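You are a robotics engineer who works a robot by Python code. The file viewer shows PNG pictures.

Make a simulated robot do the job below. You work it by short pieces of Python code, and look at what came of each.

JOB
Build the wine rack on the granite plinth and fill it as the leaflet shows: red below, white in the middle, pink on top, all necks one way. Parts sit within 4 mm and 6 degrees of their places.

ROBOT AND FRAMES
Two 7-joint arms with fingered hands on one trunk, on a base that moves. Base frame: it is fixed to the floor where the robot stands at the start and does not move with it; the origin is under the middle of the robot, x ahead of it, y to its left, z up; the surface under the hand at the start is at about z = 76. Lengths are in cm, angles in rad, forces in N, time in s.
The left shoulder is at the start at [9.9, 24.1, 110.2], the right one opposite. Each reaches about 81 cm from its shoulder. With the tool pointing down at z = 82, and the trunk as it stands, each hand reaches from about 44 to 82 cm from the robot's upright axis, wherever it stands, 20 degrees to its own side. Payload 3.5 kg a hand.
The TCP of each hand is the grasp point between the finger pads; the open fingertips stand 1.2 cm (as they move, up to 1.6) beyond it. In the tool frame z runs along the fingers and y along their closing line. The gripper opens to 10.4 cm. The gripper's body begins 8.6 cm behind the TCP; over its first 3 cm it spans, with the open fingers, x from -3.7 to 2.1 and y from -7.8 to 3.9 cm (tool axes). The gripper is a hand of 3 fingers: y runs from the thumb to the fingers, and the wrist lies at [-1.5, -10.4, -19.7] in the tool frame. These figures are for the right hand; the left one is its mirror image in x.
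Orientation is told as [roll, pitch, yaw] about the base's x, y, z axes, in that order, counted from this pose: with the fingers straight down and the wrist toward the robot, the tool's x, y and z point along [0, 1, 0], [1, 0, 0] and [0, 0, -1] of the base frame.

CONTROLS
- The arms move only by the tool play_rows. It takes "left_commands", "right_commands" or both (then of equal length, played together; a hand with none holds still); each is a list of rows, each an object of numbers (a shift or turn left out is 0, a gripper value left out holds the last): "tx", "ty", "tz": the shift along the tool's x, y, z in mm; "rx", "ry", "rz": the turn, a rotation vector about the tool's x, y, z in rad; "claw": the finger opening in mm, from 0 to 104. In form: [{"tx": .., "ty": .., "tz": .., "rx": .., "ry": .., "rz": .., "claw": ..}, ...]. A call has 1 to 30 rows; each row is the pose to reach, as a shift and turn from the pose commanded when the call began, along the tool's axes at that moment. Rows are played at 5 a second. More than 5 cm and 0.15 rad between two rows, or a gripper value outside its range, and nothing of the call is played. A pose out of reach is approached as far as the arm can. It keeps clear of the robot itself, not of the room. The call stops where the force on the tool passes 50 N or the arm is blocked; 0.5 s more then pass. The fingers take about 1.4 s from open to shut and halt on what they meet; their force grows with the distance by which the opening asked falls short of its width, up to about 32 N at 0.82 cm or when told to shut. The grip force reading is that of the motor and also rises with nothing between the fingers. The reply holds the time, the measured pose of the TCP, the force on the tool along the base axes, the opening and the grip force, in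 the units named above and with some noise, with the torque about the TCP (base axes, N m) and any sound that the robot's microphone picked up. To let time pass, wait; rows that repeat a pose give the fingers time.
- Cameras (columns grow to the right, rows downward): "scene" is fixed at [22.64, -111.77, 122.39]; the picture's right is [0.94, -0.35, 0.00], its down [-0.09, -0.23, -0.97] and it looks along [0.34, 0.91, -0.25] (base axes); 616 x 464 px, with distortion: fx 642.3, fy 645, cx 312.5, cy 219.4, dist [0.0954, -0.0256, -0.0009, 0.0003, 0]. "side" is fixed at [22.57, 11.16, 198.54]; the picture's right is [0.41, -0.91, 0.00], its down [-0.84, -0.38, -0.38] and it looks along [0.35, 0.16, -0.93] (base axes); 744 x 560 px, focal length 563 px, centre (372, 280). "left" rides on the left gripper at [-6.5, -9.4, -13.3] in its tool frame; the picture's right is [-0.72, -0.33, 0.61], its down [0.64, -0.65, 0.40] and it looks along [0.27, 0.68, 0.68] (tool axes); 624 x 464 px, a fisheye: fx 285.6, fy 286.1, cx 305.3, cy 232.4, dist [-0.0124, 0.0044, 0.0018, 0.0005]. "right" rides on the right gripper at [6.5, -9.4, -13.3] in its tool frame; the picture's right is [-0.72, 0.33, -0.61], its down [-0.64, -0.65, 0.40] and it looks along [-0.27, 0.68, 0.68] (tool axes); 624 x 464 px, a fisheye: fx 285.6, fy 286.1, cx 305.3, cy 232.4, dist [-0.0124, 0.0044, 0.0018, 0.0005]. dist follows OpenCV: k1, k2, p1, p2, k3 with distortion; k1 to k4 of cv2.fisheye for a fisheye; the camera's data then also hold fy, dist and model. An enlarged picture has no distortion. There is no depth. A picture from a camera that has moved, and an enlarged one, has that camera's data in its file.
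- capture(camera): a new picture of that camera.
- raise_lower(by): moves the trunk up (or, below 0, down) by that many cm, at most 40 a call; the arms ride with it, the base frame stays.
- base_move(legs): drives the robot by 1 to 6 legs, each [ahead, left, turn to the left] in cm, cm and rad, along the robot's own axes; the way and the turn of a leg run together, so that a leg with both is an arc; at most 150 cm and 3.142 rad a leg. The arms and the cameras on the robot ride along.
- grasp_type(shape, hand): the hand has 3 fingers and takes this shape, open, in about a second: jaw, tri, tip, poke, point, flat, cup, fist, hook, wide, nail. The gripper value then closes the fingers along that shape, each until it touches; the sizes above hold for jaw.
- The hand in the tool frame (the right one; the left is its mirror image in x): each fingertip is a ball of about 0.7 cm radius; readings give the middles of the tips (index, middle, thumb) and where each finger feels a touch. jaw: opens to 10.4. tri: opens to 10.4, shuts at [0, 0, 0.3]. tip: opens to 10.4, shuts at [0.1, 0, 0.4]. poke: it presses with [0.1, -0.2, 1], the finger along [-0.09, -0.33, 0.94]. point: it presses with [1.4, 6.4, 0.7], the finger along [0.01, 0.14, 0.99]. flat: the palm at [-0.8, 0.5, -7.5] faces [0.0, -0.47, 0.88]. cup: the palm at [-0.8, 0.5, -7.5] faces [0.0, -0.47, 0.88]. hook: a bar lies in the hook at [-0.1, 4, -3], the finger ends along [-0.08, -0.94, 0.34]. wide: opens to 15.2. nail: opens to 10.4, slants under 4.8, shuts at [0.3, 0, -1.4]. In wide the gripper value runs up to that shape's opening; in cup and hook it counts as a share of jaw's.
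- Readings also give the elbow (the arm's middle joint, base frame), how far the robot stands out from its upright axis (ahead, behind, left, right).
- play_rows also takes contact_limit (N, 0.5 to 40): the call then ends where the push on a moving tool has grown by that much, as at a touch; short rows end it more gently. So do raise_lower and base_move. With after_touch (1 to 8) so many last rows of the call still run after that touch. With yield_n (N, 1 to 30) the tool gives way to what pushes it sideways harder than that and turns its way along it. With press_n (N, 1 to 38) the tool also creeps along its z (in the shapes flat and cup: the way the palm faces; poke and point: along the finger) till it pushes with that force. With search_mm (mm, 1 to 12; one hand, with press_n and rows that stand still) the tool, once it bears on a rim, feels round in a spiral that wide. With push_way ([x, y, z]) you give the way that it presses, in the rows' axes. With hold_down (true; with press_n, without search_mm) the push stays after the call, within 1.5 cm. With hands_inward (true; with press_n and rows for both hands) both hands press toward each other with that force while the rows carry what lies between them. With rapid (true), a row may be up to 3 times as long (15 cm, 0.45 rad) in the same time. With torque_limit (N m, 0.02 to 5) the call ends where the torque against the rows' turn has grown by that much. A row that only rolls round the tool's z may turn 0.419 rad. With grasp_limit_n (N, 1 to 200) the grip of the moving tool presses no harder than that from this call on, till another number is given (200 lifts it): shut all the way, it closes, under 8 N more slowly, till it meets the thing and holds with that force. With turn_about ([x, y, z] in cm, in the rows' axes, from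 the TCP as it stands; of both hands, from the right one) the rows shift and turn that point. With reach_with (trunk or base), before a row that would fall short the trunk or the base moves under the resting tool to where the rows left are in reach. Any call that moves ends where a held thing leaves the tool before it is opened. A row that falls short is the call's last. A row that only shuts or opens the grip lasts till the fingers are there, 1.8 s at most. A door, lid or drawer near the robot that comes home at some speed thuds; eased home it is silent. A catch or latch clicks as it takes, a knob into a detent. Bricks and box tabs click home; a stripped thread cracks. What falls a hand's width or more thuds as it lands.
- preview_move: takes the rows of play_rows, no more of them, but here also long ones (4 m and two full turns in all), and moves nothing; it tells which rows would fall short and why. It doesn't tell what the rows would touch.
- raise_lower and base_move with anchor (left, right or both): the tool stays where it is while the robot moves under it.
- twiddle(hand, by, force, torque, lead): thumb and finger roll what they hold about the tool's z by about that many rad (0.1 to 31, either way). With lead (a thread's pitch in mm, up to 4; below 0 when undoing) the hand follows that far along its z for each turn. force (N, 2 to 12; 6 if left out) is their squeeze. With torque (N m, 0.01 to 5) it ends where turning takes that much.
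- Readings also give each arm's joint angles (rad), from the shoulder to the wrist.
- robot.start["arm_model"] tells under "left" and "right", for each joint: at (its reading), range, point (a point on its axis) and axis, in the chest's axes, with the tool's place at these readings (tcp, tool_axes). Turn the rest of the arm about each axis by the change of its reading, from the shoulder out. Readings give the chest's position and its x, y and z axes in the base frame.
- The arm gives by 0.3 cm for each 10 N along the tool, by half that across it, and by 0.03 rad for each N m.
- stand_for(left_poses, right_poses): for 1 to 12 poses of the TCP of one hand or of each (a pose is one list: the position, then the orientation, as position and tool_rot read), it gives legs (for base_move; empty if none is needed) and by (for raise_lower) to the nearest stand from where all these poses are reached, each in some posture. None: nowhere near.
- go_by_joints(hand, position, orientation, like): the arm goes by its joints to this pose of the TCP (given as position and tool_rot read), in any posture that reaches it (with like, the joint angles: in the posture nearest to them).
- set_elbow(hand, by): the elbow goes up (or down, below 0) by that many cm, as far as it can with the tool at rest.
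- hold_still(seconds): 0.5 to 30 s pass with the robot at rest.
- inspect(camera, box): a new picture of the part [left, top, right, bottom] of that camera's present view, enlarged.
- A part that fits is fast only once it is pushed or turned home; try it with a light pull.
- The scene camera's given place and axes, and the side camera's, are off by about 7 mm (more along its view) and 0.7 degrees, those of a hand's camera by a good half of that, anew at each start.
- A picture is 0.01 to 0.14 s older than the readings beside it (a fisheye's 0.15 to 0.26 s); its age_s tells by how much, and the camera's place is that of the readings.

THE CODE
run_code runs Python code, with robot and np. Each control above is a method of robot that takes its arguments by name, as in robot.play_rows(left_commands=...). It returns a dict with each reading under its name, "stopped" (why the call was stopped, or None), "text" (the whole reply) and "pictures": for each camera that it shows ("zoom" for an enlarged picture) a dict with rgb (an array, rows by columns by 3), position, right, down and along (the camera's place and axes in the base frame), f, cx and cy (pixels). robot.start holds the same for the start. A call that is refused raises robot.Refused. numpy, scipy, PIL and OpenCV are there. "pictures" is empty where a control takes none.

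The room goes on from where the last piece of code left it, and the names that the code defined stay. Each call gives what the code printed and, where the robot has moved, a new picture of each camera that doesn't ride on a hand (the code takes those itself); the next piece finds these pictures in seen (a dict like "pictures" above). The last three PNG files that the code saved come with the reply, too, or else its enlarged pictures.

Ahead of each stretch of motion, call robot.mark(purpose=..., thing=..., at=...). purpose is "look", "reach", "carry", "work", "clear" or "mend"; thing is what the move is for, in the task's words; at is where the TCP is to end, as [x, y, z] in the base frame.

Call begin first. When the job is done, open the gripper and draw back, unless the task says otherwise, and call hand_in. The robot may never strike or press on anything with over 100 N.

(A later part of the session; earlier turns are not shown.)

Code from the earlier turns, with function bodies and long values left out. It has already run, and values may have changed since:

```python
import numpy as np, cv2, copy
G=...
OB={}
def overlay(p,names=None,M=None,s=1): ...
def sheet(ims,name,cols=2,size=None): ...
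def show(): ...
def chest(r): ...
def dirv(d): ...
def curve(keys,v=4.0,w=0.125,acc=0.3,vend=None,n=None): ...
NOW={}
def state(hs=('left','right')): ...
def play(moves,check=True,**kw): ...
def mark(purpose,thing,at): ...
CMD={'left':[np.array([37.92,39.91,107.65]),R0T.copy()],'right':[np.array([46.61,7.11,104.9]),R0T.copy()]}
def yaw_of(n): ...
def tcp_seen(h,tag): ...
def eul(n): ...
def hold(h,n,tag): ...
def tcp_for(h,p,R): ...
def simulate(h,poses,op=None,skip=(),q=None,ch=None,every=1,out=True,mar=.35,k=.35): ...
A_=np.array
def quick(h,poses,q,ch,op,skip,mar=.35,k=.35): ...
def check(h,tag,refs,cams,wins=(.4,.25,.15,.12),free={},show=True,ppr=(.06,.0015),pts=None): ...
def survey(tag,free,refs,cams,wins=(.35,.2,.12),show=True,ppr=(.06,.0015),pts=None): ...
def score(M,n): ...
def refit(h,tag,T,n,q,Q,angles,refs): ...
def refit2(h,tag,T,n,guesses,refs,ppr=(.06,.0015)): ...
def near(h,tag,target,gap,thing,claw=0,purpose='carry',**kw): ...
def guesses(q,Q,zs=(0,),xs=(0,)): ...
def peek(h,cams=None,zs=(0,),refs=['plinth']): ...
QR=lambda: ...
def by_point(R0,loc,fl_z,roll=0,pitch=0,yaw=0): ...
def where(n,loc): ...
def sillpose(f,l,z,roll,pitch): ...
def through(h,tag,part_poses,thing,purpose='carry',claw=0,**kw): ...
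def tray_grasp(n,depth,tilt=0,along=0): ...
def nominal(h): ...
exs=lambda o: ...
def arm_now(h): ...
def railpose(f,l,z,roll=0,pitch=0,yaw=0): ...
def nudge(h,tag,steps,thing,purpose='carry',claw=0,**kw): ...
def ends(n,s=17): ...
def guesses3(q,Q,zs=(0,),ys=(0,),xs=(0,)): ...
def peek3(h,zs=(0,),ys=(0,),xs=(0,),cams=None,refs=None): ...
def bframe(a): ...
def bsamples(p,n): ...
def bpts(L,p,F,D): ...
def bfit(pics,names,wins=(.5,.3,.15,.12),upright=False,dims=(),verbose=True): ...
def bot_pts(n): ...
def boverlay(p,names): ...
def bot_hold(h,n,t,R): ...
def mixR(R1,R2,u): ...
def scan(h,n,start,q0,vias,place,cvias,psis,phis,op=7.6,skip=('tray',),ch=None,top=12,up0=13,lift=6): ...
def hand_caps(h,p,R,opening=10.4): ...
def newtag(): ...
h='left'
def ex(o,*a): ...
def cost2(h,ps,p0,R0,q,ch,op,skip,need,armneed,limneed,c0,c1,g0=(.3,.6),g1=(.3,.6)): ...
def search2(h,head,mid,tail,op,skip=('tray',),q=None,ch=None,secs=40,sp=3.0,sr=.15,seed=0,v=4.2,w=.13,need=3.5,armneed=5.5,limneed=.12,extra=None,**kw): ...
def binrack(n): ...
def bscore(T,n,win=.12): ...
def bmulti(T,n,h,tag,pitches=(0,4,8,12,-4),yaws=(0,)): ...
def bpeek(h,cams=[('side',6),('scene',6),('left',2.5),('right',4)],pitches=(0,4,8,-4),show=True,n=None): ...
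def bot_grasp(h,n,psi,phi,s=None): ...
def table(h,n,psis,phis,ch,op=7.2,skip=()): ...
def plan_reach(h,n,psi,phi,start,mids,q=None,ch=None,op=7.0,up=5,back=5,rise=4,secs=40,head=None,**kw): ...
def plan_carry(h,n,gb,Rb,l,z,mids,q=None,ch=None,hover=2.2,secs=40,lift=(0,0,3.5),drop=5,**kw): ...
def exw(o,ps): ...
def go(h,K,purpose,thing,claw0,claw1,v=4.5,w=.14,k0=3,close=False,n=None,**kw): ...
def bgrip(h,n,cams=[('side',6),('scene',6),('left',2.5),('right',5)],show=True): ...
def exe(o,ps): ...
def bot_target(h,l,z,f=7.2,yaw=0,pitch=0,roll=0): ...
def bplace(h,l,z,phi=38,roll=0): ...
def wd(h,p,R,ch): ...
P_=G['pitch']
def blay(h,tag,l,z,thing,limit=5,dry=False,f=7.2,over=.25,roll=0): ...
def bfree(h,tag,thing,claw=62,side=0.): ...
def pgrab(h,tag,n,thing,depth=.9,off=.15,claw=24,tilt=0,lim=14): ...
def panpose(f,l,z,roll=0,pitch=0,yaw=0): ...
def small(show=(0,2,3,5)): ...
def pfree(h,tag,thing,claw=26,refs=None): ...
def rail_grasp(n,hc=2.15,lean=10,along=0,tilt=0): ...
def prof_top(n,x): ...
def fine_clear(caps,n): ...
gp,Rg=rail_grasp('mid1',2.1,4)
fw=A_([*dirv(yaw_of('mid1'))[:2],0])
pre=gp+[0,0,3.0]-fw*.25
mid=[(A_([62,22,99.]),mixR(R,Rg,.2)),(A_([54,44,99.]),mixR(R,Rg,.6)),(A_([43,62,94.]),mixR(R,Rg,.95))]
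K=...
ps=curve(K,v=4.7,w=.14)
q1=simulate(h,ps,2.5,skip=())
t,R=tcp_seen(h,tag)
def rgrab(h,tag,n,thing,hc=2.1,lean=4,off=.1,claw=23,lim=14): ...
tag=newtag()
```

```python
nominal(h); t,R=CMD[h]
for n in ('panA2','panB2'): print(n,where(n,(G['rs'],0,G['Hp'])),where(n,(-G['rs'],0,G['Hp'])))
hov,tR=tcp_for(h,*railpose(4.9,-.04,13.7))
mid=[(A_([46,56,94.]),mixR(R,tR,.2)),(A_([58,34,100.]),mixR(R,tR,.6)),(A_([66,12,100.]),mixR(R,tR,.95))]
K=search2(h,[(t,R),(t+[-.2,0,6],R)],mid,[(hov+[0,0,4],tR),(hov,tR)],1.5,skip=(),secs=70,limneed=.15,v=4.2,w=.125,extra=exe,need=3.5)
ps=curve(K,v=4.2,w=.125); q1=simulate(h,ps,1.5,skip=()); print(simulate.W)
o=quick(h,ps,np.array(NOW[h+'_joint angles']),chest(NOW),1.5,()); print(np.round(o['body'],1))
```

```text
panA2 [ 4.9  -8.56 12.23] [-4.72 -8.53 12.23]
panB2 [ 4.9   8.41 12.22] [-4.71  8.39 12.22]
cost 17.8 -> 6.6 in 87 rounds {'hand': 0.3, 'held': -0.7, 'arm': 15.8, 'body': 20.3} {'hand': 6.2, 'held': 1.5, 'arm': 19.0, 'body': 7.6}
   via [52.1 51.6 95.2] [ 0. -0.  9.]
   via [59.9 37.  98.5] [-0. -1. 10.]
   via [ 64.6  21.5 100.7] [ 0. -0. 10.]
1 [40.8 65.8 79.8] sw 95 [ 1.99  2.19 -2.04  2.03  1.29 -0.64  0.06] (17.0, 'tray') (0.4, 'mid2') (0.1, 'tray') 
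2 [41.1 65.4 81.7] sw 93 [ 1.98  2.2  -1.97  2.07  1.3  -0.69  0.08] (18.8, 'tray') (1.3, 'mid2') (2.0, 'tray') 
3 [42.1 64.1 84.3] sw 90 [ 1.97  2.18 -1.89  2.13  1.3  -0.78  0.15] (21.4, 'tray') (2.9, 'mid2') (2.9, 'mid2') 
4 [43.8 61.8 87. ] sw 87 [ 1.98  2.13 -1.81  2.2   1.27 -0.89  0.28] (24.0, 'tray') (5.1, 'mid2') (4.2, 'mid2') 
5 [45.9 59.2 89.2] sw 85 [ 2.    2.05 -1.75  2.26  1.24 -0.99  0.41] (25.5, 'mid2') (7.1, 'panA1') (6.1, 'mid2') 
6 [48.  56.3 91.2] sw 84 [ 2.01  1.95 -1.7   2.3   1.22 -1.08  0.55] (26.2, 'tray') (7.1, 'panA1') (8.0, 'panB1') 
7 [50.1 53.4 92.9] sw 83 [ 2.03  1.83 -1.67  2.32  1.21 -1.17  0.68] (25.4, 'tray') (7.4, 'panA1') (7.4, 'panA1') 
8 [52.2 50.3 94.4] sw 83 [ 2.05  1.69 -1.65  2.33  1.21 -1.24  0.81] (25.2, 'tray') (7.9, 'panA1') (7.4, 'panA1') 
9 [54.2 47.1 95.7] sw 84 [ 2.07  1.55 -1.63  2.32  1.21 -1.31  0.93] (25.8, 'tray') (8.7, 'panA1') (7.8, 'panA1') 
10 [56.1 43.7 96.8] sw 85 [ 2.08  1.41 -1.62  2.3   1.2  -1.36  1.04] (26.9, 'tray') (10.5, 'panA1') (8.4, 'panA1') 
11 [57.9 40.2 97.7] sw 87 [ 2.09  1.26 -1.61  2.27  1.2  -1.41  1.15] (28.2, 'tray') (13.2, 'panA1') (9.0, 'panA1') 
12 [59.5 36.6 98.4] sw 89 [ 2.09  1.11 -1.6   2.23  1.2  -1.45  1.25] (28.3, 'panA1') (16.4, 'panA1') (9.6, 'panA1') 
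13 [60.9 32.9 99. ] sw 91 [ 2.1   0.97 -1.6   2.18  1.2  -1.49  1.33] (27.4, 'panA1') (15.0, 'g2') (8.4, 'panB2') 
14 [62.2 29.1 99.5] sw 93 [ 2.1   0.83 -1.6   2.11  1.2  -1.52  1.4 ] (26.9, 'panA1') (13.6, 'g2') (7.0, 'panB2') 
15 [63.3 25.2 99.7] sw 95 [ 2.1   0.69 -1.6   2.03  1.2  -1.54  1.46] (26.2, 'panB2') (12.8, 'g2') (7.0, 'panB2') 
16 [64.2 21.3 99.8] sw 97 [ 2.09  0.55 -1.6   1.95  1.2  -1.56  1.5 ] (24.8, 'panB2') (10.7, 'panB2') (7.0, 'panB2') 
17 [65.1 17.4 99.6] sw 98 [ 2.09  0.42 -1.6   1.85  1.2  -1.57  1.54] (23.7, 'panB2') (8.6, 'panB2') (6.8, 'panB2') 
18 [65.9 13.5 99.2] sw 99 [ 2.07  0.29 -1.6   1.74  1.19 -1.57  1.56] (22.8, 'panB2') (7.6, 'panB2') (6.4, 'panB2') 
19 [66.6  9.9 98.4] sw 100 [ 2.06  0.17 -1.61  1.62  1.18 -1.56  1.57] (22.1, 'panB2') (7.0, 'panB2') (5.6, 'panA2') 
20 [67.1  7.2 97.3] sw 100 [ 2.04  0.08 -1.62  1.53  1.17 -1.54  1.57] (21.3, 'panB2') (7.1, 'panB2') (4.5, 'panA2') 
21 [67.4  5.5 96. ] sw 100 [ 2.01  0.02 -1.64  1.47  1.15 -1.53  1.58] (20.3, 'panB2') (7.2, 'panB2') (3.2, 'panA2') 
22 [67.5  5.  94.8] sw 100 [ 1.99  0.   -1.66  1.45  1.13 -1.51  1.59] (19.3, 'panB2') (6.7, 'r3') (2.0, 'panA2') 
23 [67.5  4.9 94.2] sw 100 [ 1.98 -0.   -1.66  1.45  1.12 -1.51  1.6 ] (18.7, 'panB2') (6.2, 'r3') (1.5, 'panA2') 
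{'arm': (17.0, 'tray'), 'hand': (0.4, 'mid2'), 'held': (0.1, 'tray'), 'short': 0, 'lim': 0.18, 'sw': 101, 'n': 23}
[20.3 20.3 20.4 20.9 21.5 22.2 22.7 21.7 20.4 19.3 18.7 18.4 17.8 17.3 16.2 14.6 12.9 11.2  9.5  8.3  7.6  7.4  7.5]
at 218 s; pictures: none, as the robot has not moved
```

```python
r=go(h,K,'carry','middle rail',0,0,v=4.2,w=.125)
tag=peek3(h,zs=(-3,0,3),xs=(0,3)); sheet([overlay(p) for p in check.T][:9],'a.png',3,size=.6); ends('mid1',P_)
```

```text
left pos [67.42  4.68 94.27] rpy [ 0.11 -0.17  9.22] | cmd err [-0.08 -0.25  0.04] [ 0.17 -0.15 -0.42] | fk-pos [-0.08 -0.13 -0.09] 
   F [0.3, 0.0, -1.3] M [-0.05, -0.01, -0.02] grip 1.25 14.1 q [1.984, -0.009, -1.656, 1.457, 1.115, -1.513, 1.6] sw 101
t 223.0 chest [18.71, 8.66, 110.22] lean 13.0 base [10.39, 8.06, 0.049] stopped: None
[[-0.55, 0.83, 0.36], [1.09, 0.84, 0.32], [0.05, -0.63, 0.19]] [[-0.47, 1.31, 0.32], [1.1, 1.31, 0.3], [-0.15, -1.05, 0.21]]
[(272, 468), (314, 526), (306, 543), (307, 541), (317, 512), (314, 511)]
   {'side154': (262, 0.027), 'scene154': (276, 0.015), 'left154': (443, 0.03), 'right154': (310, 0.025)}
in hand [0.02 0.09 2.57] [ 3.12  2.25 -0.63]
(array([ 4.89, -0.24, 13.57]), array([ 2.8 , -2.32, 90.28]))
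ends [ 4.85  8.27 13.92] [ 4.93 -8.75 13.23] arm (16.0, 'mid1')
at 223 s; pictures: scene, side, a.png
```

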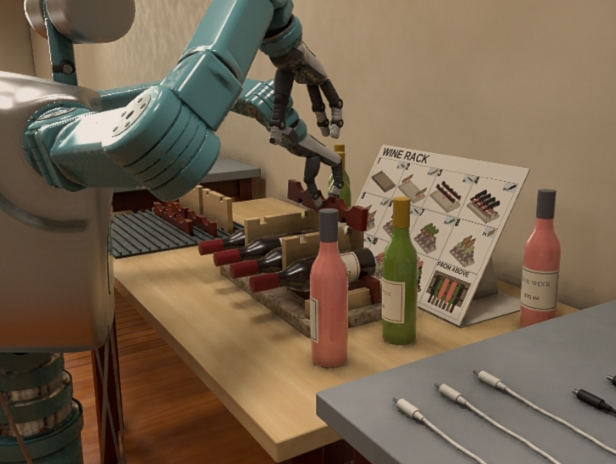

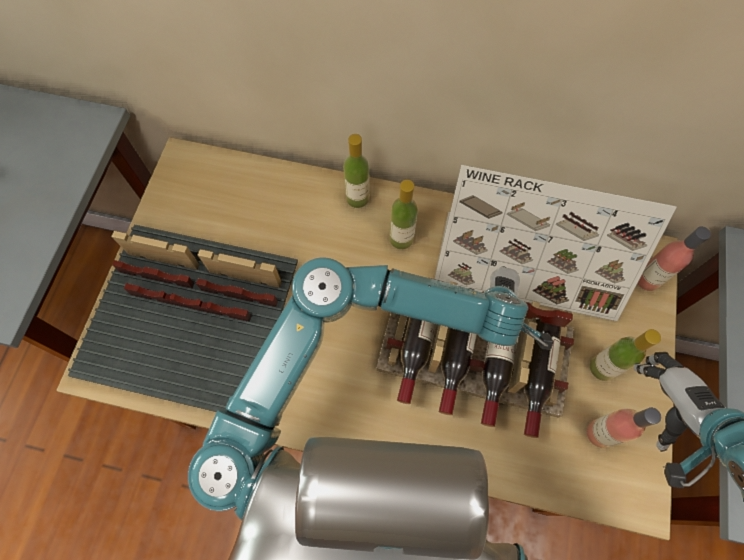

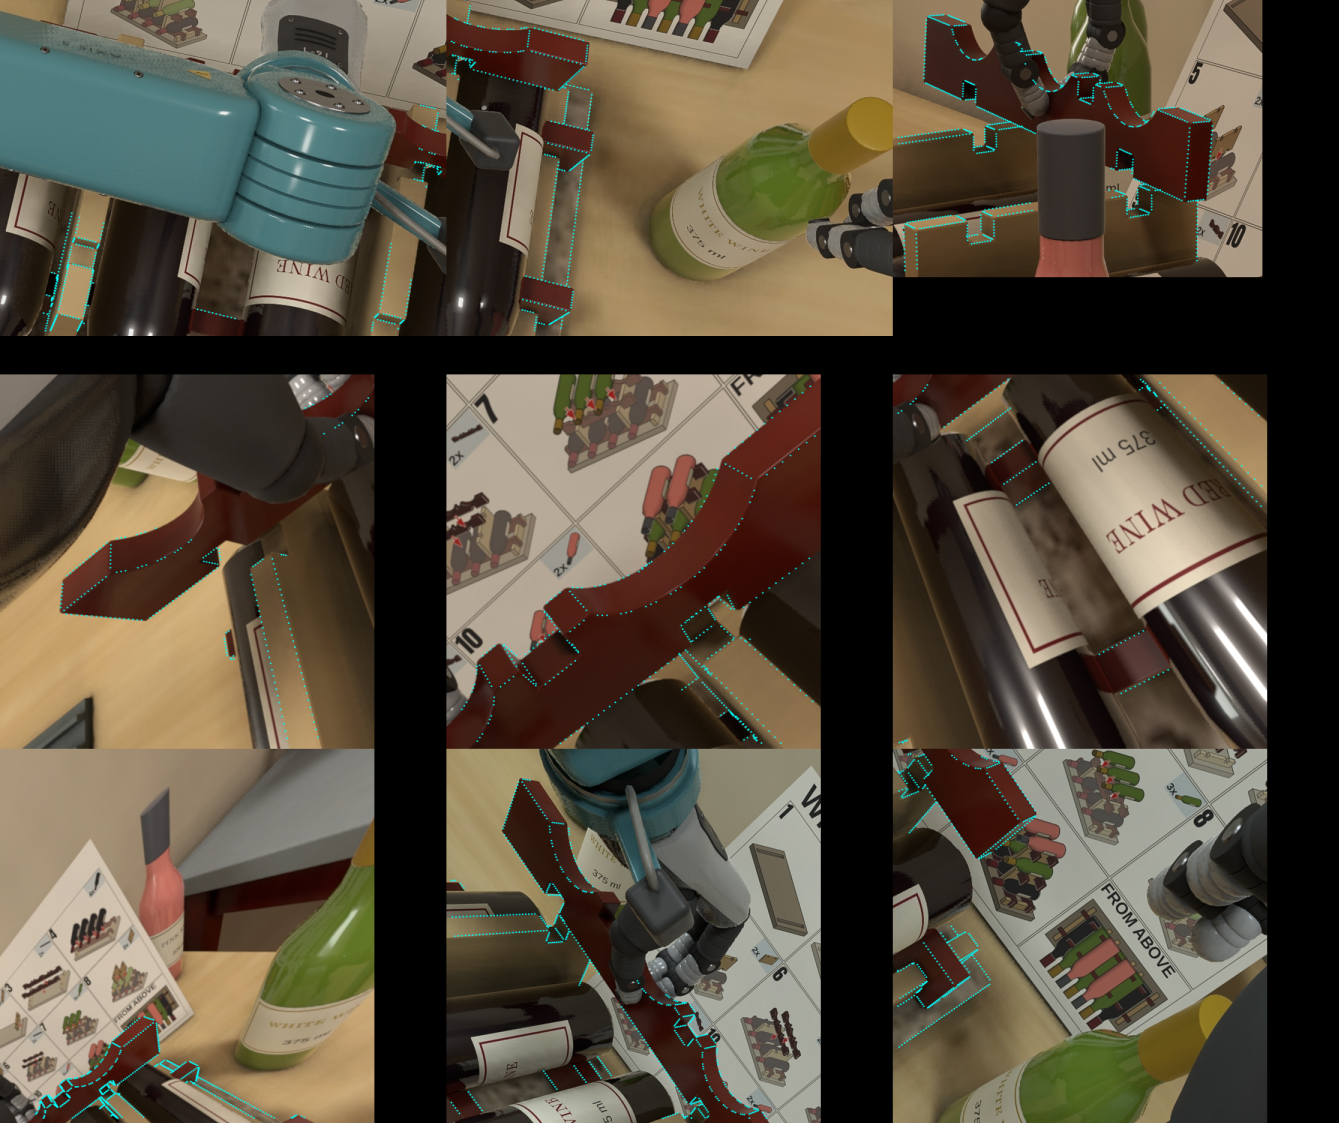

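```python
F0,L0=4.9,-.07
r=through(h,tag,[railpose(F0,L0-.08,13.35,1.1,1.4,.1),railpose(F0,L0,13.0,.3,.3),railpose(F0,L0,12.7),railpose(F0,L0,12.52)],'middle rail',contact_limit=2.5)
tag=peek3(h,zs=(-2,0,2)); small(); ends('mid1',P_)
```

```text
left pos [67.32  4.87 93.14] rpy [-2.29 -2.92  9.51] | cmd err [ 0.05 -0.01 -0.05] [-0.09  0.2   0.43] | fk-pos [-0.08  0.03  0.02] 
   F [-0.6, -0.2, -0.3] M [-0.01, 0.03, -0.01] grip 1.25 13.9 q [1.96, 0.03, -1.693, 1.539, 1.042, -1.473, 1.689] sw 101
t 224.1 chest [18.47, 8.58, 110.6] lean 12.7 base [10.39, 8.06, 0.049] stopped: None
[[-0.65, 0.79, 0.33], [1.12, 0.77, 0.36], [-0.12, -0.71, 0.2]]
[(250, 494), (247, 495), (254, 496)]
   {'side155': (283, 0.025), 'scene155': (249, 0.017), 'left155': (404, 0.028), 'right155': (316, 0.023)}
in hand [-0.04  0.08  2.55] [ 3.1   0.17 -0.26]
(array([ 4.95, -0.09, 12.56]), array([ 0.13,  2.18, 89.97]))
ends [ 4.96  8.42 12.24] [ 4.95 -8.6  12.88] arm (16.0, 'mid1')
at 224 s; pictures: scene, side, a.png
```

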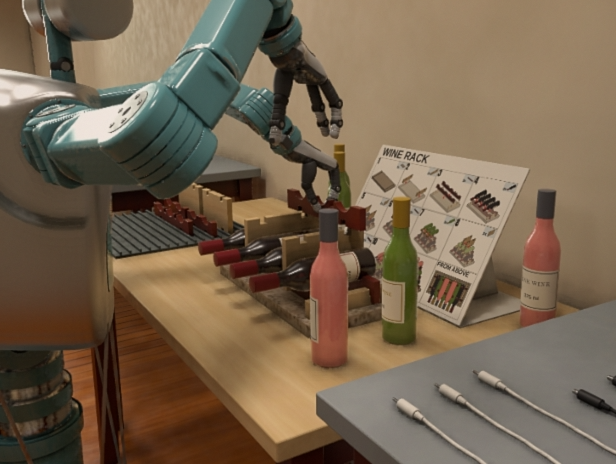

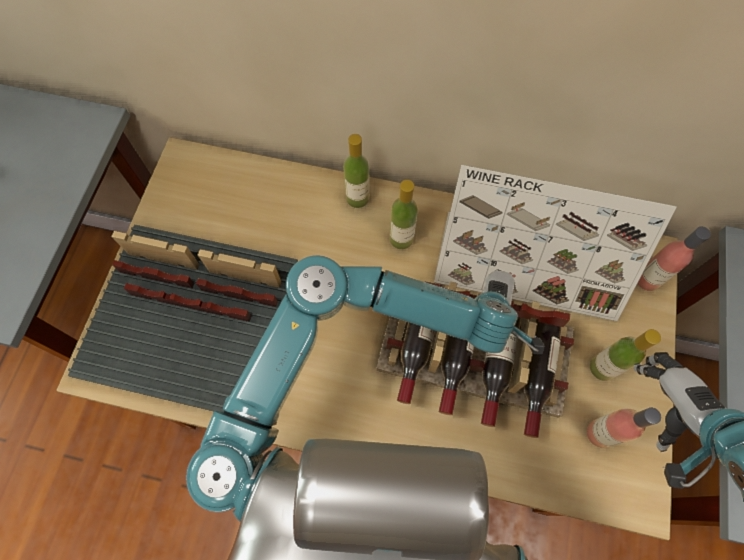

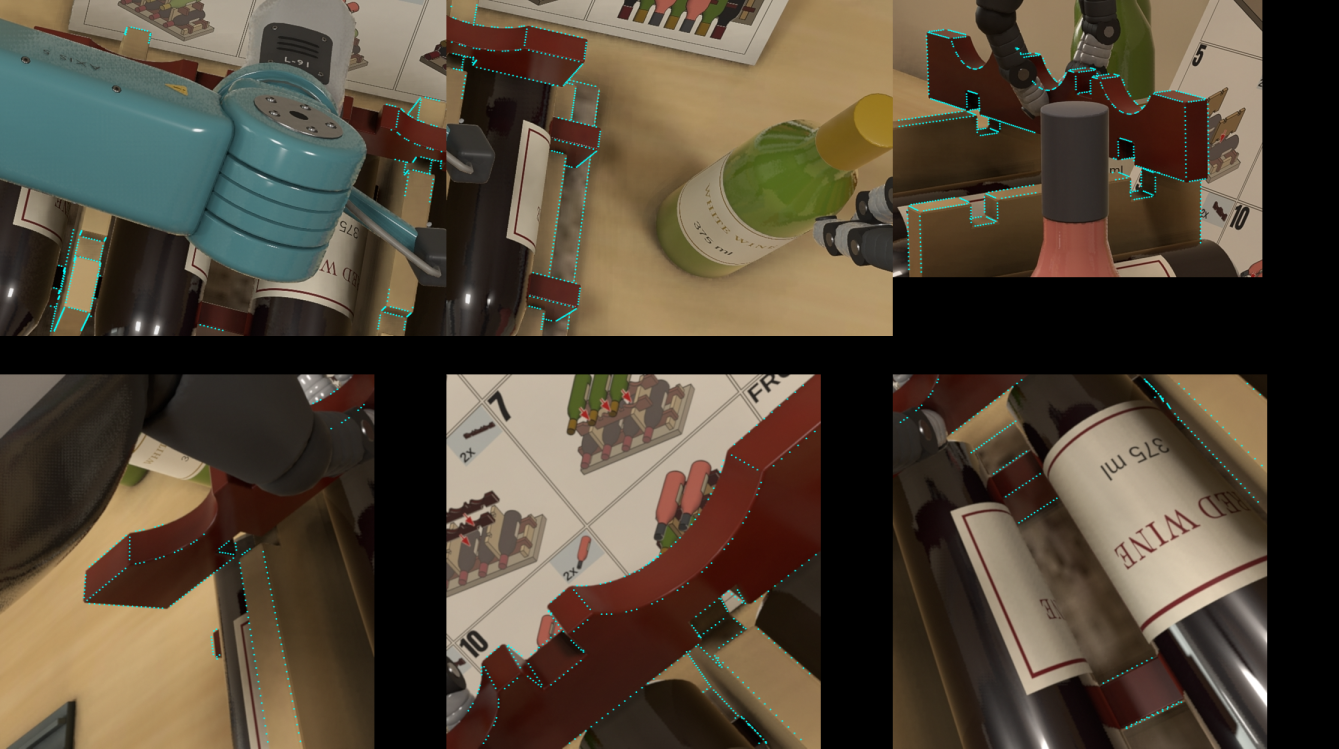

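```python
r=through(h,tag,[railpose(F0,L0,12.5,-1.5),railpose(F0,L0,12.35,-.8),railpose(F0,L0,12.1,-.4),railpose(F0,L0,11.75,-.2),railpose(F0,L0,11.45),railpose(F0,L0,11.25)],'middle rail',contact_limit=2.5)
tag=peek3(h,zs=(-1,1),ys=(-2,0,2)); small(); ends('mid1',P_)
```

```text
left pos [67.2   4.89 91.74] rpy [-0.4  -3.09  9.34] | cmd err [-0.09  0.04 -0.16] [-0.24 -0.03 -0.07] | fk-pos [-0.08 -0.03 -0.03] 
   F [0.1, -1.3, -0.6] M [0.0, 0.0, 0.03] grip 1.25 14.0 q [1.941, 0.005, -1.717, 1.522, 1.025, -1.484, 1.688] sw 102
t 225.8 chest [18.49, 8.57, 110.6] lean 12.8 base [10.39, 8.06, 0.049] stopped: None
[[-0.59, 0.79, 0.33], [1.23, 0.85, 0.34], [0.0, -0.61, 0.2]]
[(237, 490), (241, 491), (240, 491), (244, 491), (239, 492), (242, 492)]
   {'side156': (294, 0.025), 'scene156': (185, 0.019), 'left156': (429, 0.024), 'right156': (304, 0.02)}
in hand [-0.03  0.07  2.52] [ 3.13  0.12 -0.17]
(array([ 4.85, -0.04, 11.13]), array([-0.08,  0.24, 89.87]))
ends [ 4.87  8.48 11.09] [ 4.83 -8.56 11.17] arm (15.6, 'panB2')
at 226 s; pictures: scene, side, a.png
```

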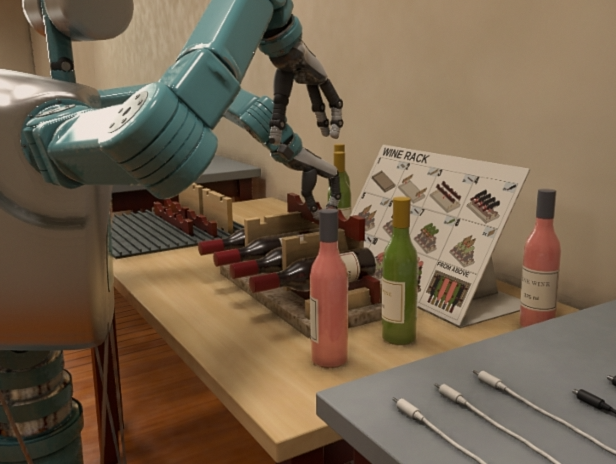

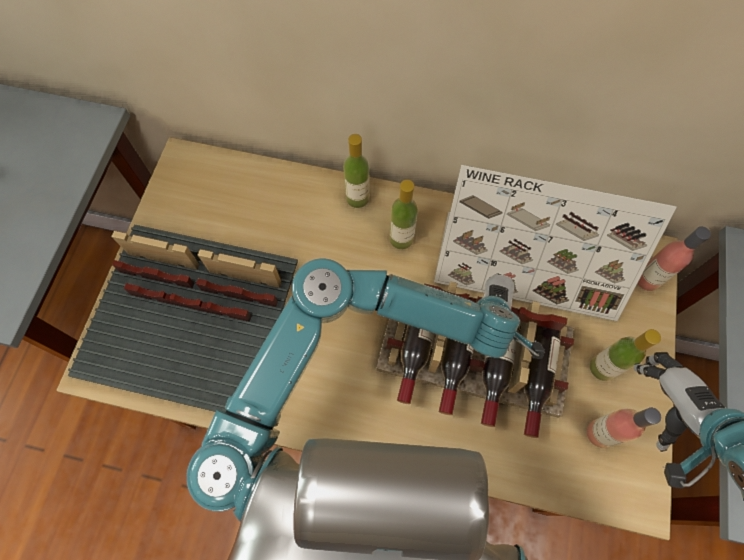

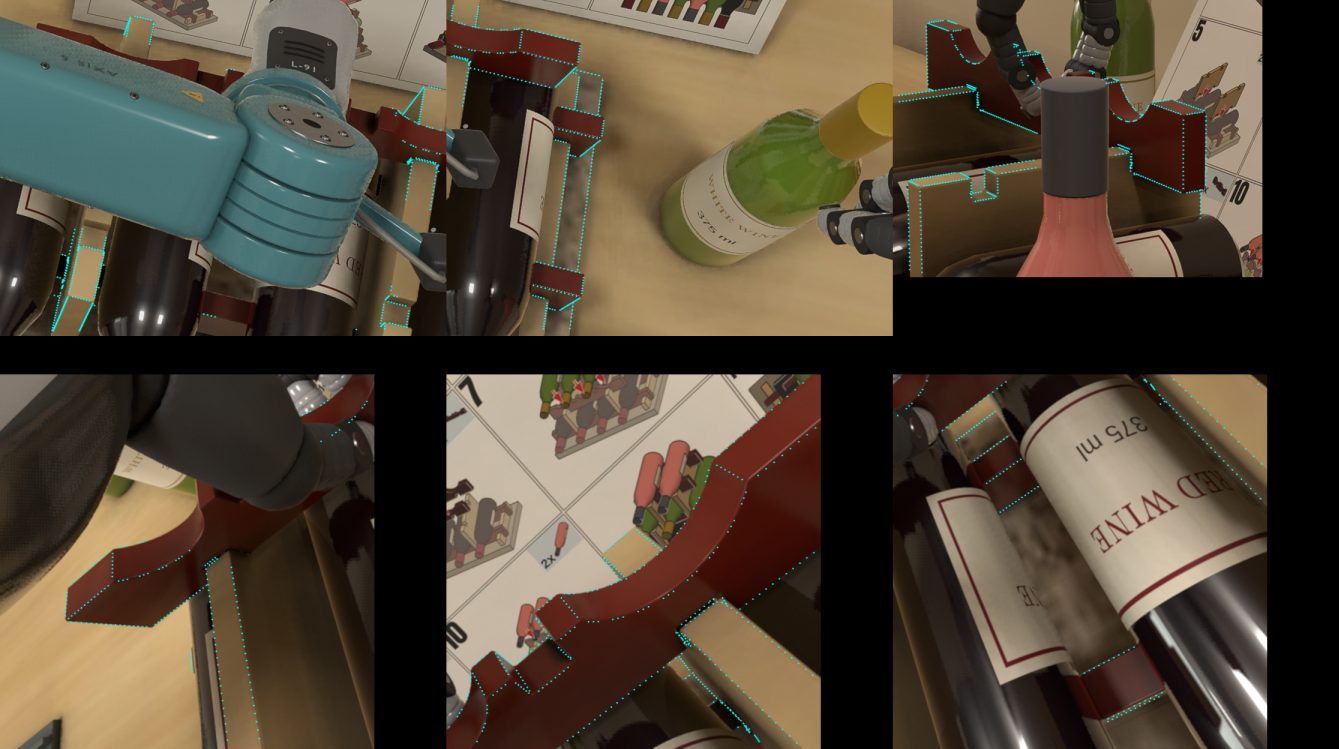

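```python
r=through(h,tag,[railpose(4.89,-.055,z) for z in (11.1,11.0,10.85,10.55,10.2,9.9,9.75,9.62)],'middle rail',contact_limit=3)
tag=peek3(h,zs=(-1,1),ys=(-2,0,2)); small(); ends('mid1',P_)
```

```text
left pos [67.33  4.84 91.74] rpy [ 0.34 -2.98  9.34] | cmd err [0. 0. 0.] [0. 0. 0.] | fk-pos [-0.14 -0.04 -0.12] 
   F [-0.3, 0.5, 1.8] M [-0.04, 0.0, 0.02] grip 1.31 14.2 q [1.939, -0.005, -1.717, 1.506, 1.028, -1.489, 1.676] sw 102
t 227.3 chest [18.48, 8.58, 110.59] lean 12.8 base [10.39, 8.06, 0.049] stopped: stopped in row 5 (left hand): the force on the tool changed by as much as was asked; the commanded pose now lies on the row's line, as far along as the tool got
[[-0.47, 0.79, 0.26], [1.19, 0.89, 0.34], [0.02, -0.54, 0.21]]
[(243, 482), (246, 481), (249, 482), (248, 483), (248, 481), (250, 482)]
   {'side157': (293, 0.023), 'scene157': (183, 0.017), 'left157': (424, 0.024), 'right157': (298, 0.021)}
in hand [-0.01  0.07  2.51] [ 3.13 -0.33  1.14]
(array([ 4.9 , -0.06, 11.07]), array([ 0.09, -0.  , 88.59]))
ends [ 5.11  8.46 11.08] [ 4.69 -8.57 11.07] arm (15.6, 'panB2')
at 227 s; pictures: scene, side, a.png
```

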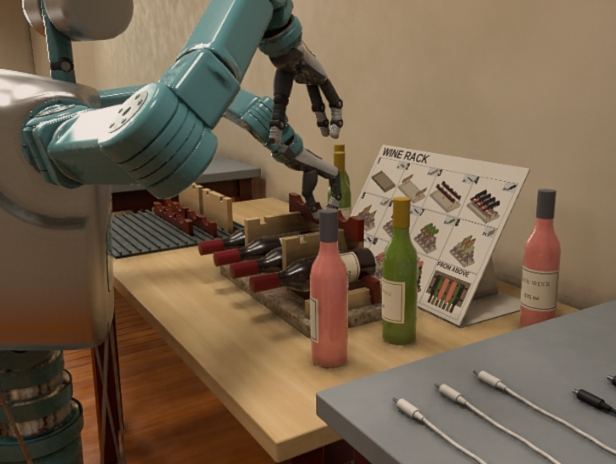

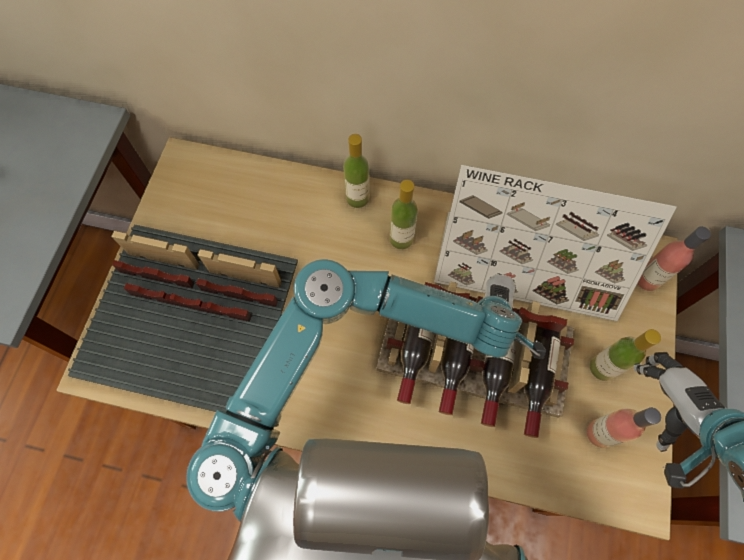

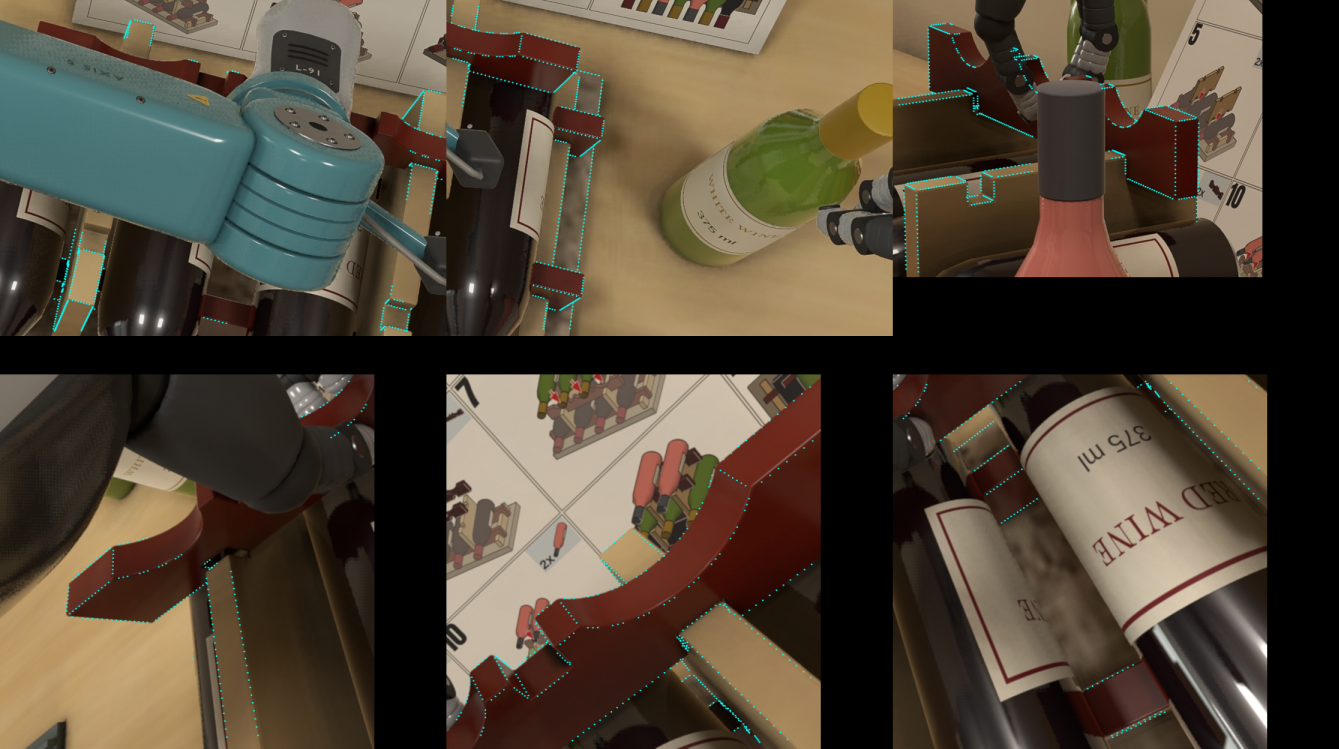

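```python
steps=[(0,0,0,0,0,y) for y in (.4,.8,1.1,1.35,1.55,1.7,1.7,1.7,1.7,1.7,1.7,1.7,1.7,1.7,1.7,1.7)]
r=nudge(h,tag,steps,'middle rail',press_n=3)
tag=peek3(h,zs=(-1,1),ys=(-4,-2,0,2,4)); small(); ends('mid1',P_)
```

```text
left pos [67.29  4.88 91.72] rpy [ 0.34 -3.15 10.89] | cmd err [0. 0. 0.] [0. 0. 0.] | fk-pos [-0.07 -0.03 -0.08] 
   F [0.3, 1.3, 2.7] M [-0.05, -0.01, -0.03] grip 1.31 13.9 q [1.937, -0.014, -1.716, 1.497, 1.026, -1.508, 1.698] sw 102
t 230.6 chest [18.47, 8.58, 110.6] lean 12.7 base [10.39, 8.06, 0.049] stopped: None
[(52, 144), (349, 472), (354, 473), (352, 473), (351, 473), (351, 472), (351, 472), (352, 472), (348, 471), (351, 472)]
   {'side158': (286, 0.023), 'scene158': (184, 0.018), 'left158': (421, 0.027), 'right158': (296, 0.02)}
in hand [-0.05  0.09  2.47] [ 2.52 -0.43  2.7 ]
(array([ 4.9 , -0.06, 11.07]), array([-0.68,  0.04, 88.63]))
ends [ 5.11  8.46 11.06] [ 4.7  -8.57 11.07] arm (15.7, 'panB2')
at 231 s; pictures: scene, side, a.png
```

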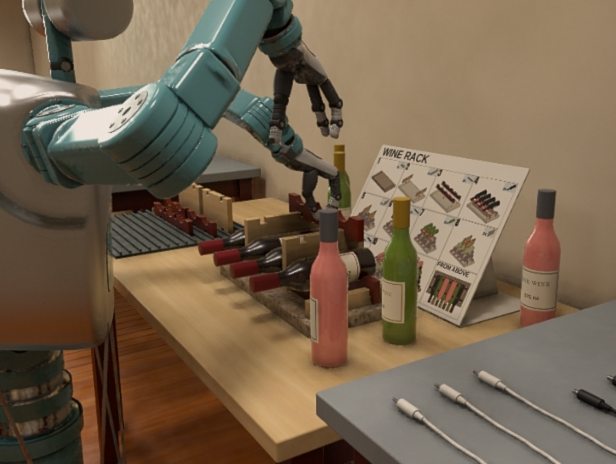

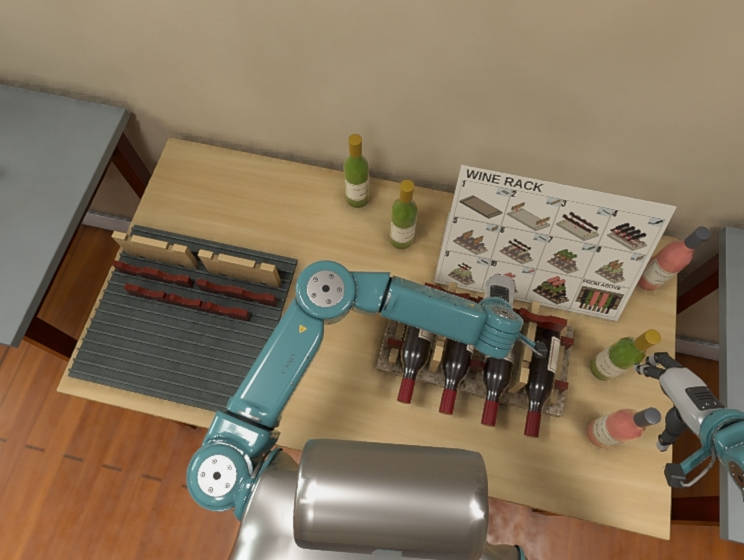

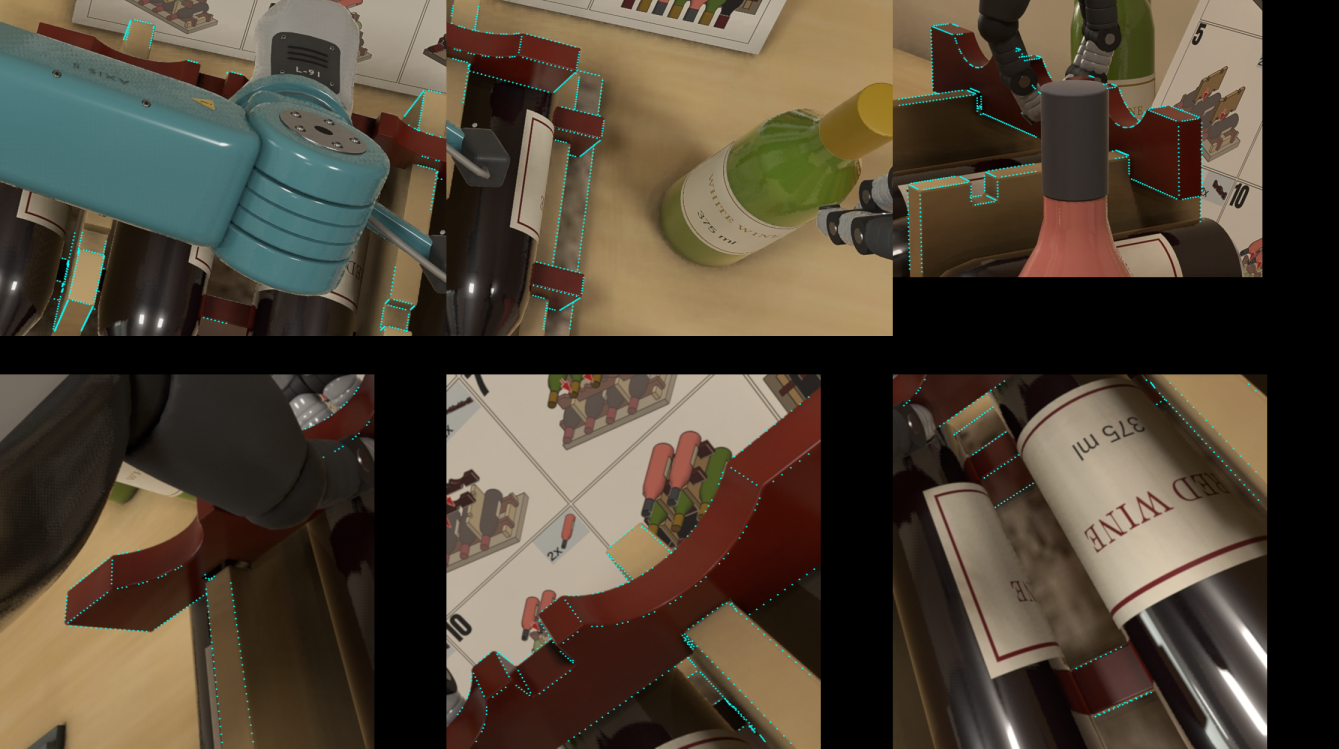

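```python
r=nudge(h,tag,[(0,0,.15),(0,0,.3)],'middle rail',purpose='mend')
tag=peek3(h,zs=(-2,0),ys=(-2,0,2)); small(); ends('mid1',P_)
```

```text
left pos [67.22  4.81 91.96] rpy [ 0.4  -2.98 10.89] | cmd err [-0.07 -0.04  0.01] [ 0.06  0.25 -0.08] | fk-pos [ 0.04  0.01 -0.02] 
   F [-0.1, 0.4, -0.8] M [0.01, 0.03, 0.01] grip 1.31 14.5 q [1.941, -0.014, -1.71, 1.494, 1.031, -1.511, 1.691] sw 102
t 231.3 chest [18.48, 8.57, 110.59] lean 12.8 base [10.39, 8.06, 0.049] stopped: None
[(285, 525), (280, 525), (283, 526), (282, 525), (283, 524), (283, 523)]
   {'side159': (269, 0.029), 'scene159': (174, 0.023), 'left159': (689, 0.033), 'right159': (303, 0.028)}
in hand [-0.06  0.06  2.46] [2.23 1.46 0.83]
(array([ 4.85, -0.08, 11.23]), array([-0.76, -1.8 , 90.52]))
ends [ 4.77  8.43 11.5 ] [ 4.93 -8.6  10.96] arm (16.0, 'panB2')
at 231 s; pictures: scene, side, a.png
```

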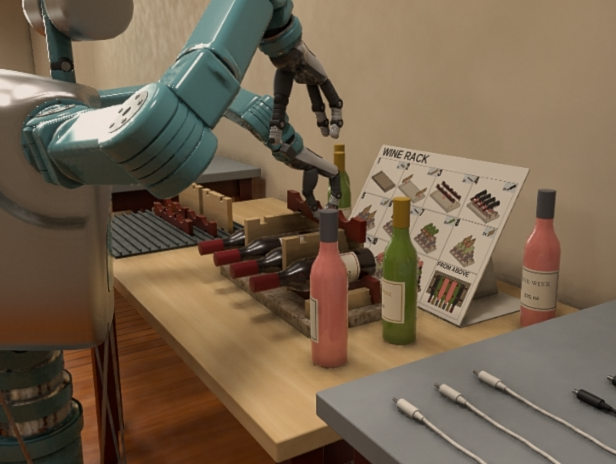

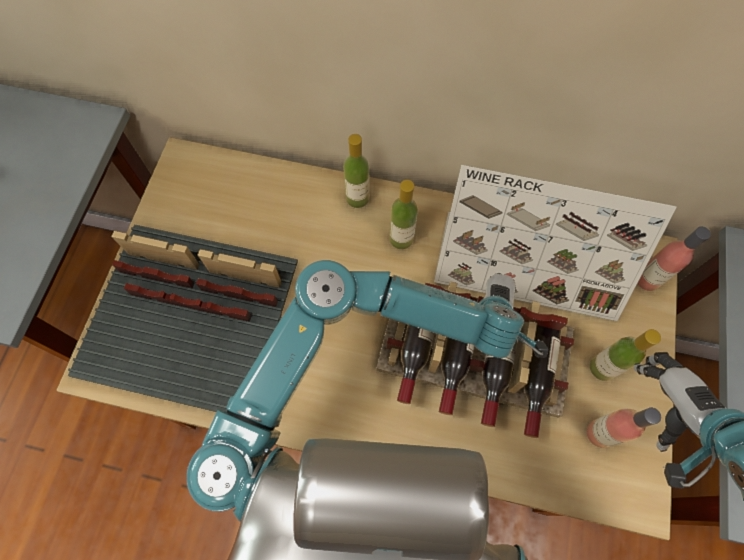

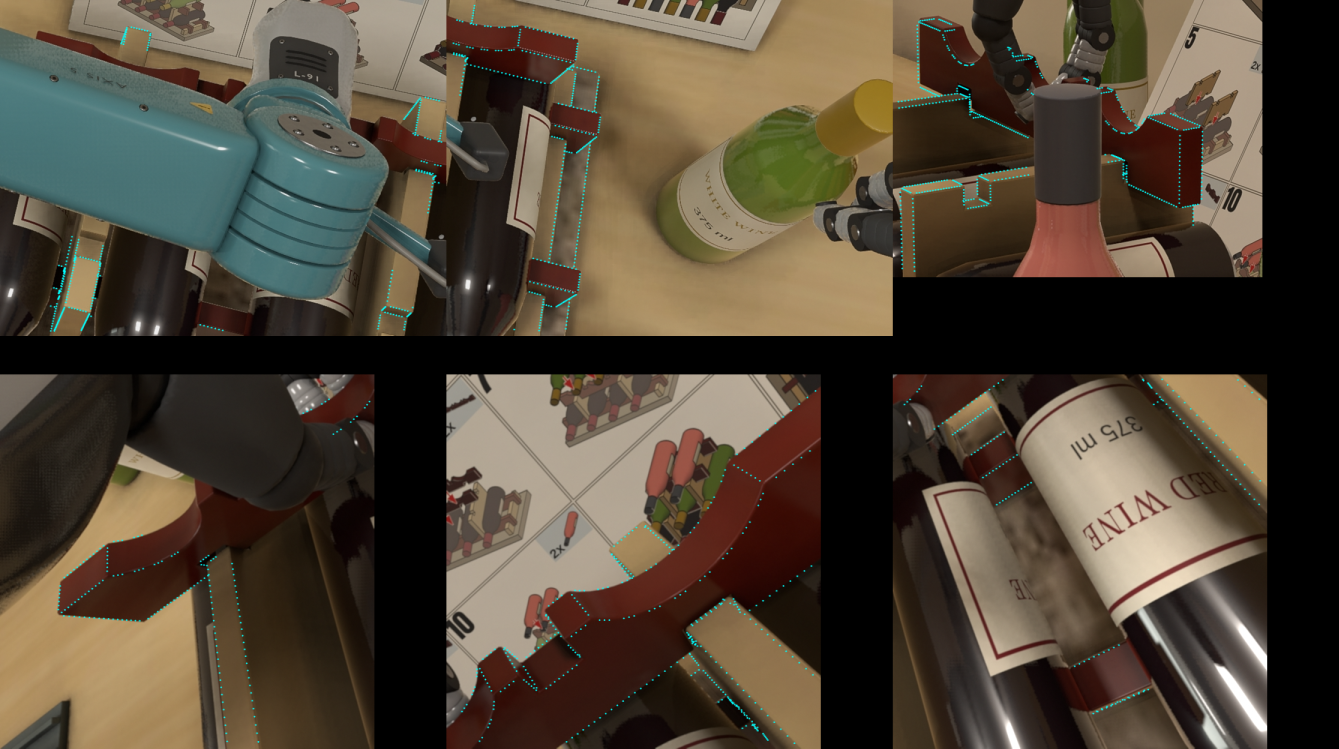

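```python
steps=[(.05,0,-.02),(.07,0,-.1),(.07,0,-.3),(.07,0,-.55),(.07,0,-.85),(.07,0,-1.15),(.07,0,-1.4),(.07,0,-1.6)]
r=nudge(h,tag,steps,'middle rail',contact_limit=3)
tag=peek3(h,zs=(-1,1),ys=(-2,0,2,4)); small(); ends('mid1',P_)
```

```text
left pos [67.34  4.9  90.44] rpy [ 0.29 -3.09 10.94] | cmd err [0. 0. 0.] [0. 0. 0.] | fk-pos [-0.04 -0.13  0.04] 
   F [-0.5, 0.9, 0.7] M [0.01, 0.0, 0.0] grip 1.31 14.0 q [1.913, -0.017, -1.726, 1.492, 1.004, -1.497, 1.705] sw 101
t 233.8 chest [18.48, 8.58, 110.59] lean 12.8 base [10.39, 8.06, 0.049] stopped: stopped in row 8 (left hand): the force on the tool changed by as much as was asked; the commanded pose now lies on the row's line, as far along as the tool got
[(217, 422), (223, 425), (221, 424), (217, 424), (220, 424), (224, 424), (217, 423), (43, 101)]
   {'side160': (290, 0.029), 'scene160': (176, 0.016), 'left160': (408, 0.023), 'right160': (293, 0.019)}
in hand [-0.08  0.09  2.51] [ 2.75 -0.29  1.32]
(array([ 4.99, -0.11,  9.86]), array([-0.39,  0.06, 89.97]))
ends [4.99 8.41 9.85] [ 4.98 -8.63  9.87] arm (14.6, 'panB2')
at 234 s; pictures: scene, side, a.png
```

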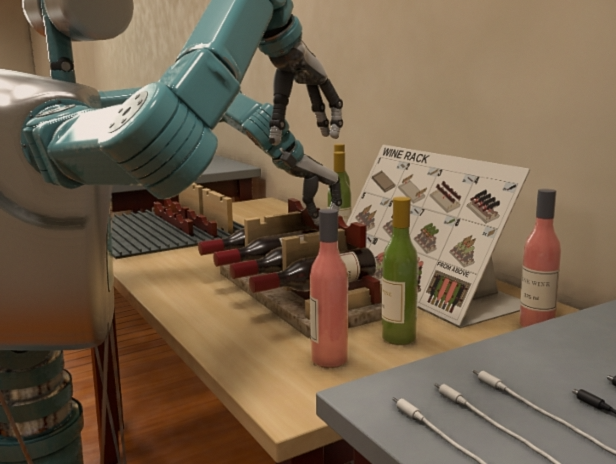

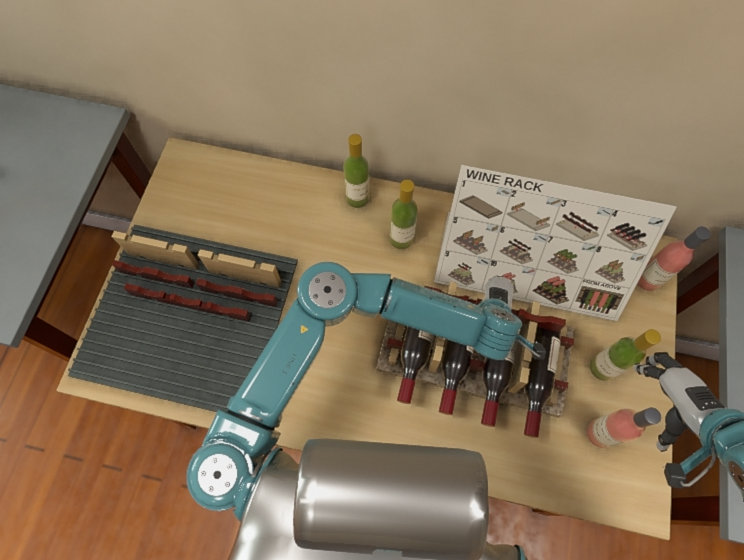

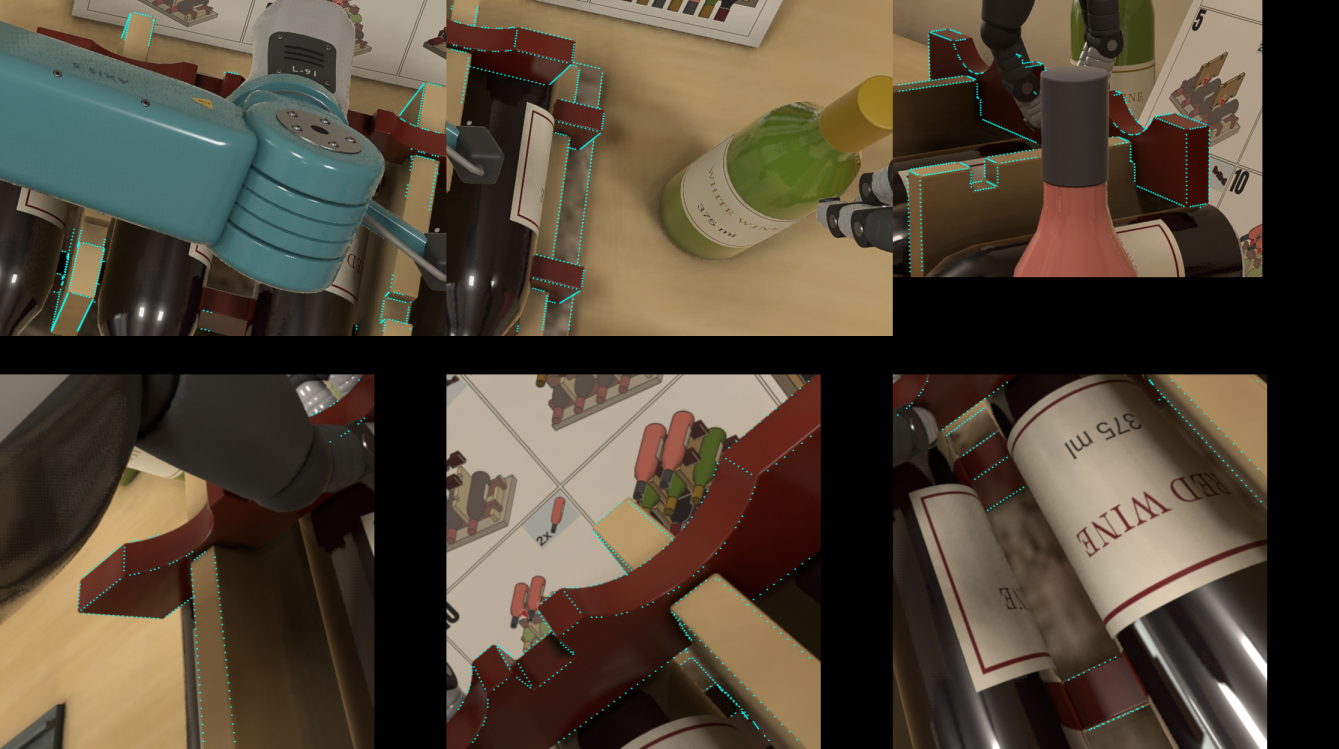

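```python
r=nudge(h,tag,[(-.08,.03,.03),(-.17,.06,.03)],'middle rail',contact_limit=3)
tag=peek3(h,zs=(0,),ys=(0,)); ends('mid1',P_)
tag=pfree(h,tag,'middle rail',24)
```

```text
left pos [67.37  4.77 90.53] rpy [ 0.29 -3.09 10.94] | cmd err [ 0.17 -0.1   0.03] [0.09 0.06 0.01] | fk-pos [-0.23  0.01 -0.09] 
   F [0.0, 0.3, 1.2] M [-0.01, -0.03, -0.03] grip 1.31 14.2 q [1.913, -0.016, -1.726, 1.499, 1.004, -1.501, 1.707] sw 101
t 234.3 chest [18.5, 8.57, 110.59] lean 12.8 base [10.39, 8.06, 0.049] stopped: None
[(197, 430)]
   {'side161': (304, 0.027), 'scene161': (176, 0.017), 'left161': (403, 0.022), 'right161': (297, 0.024)}
in hand [-0.08  0.09  2.5 ] [ 2.57 -0.33  1.23]
(array([ 4.94, -0.1 ,  9.87]), array([-0.6 ,  0.04, 90.08]))
ends [4.92 8.42 9.86] [ 4.95 -8.62  9.87] arm (14.6, 'panB2')
left pos [67.36  4.78 90.52] rpy [ 0.29 -3.09 10.94] | cmd err [ 0.04 -0.06  0.05] [ 0.03  0.09 -0.  ] | fk-pos [-0.17  0.03 -0.05] 
   F [0.4, -1.0, -0.1] M [-0.01, 0.0, 0.0] grip 2.48 0.0 q [1.913, -0.016, -1.726, 1.497, 1.004, -1.501, 1.709] sw 101
t 235.7 chest [18.49, 8.57, 110.6] lean 12.8 base [10.39, 8.06, 0.049] stopped: None
None [[-0.61, 1.8, 0.35], [1.08, 1.91, 0.36], [-0.05, -1.93, 0.15]]
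   {'side162': (301, 0.026), 'scene162': (183, 0.018), 'left162': (487, 0.02), 'right162': (294, 0.02)}
[('left162', array([ 0.04,  0.04, -0.01]), array([-0.04, -0.1 ,  0.04])), ('right162', array([ 0.02, -0.04, -0.05]), array([-0.05, -0.04, -0.  ]))]
mid1 (array([ 4.91, -0.09,  9.87]), array([-0.44,  0.03, 90.02]))
at 236 s; pictures: scene, side, a.png
```

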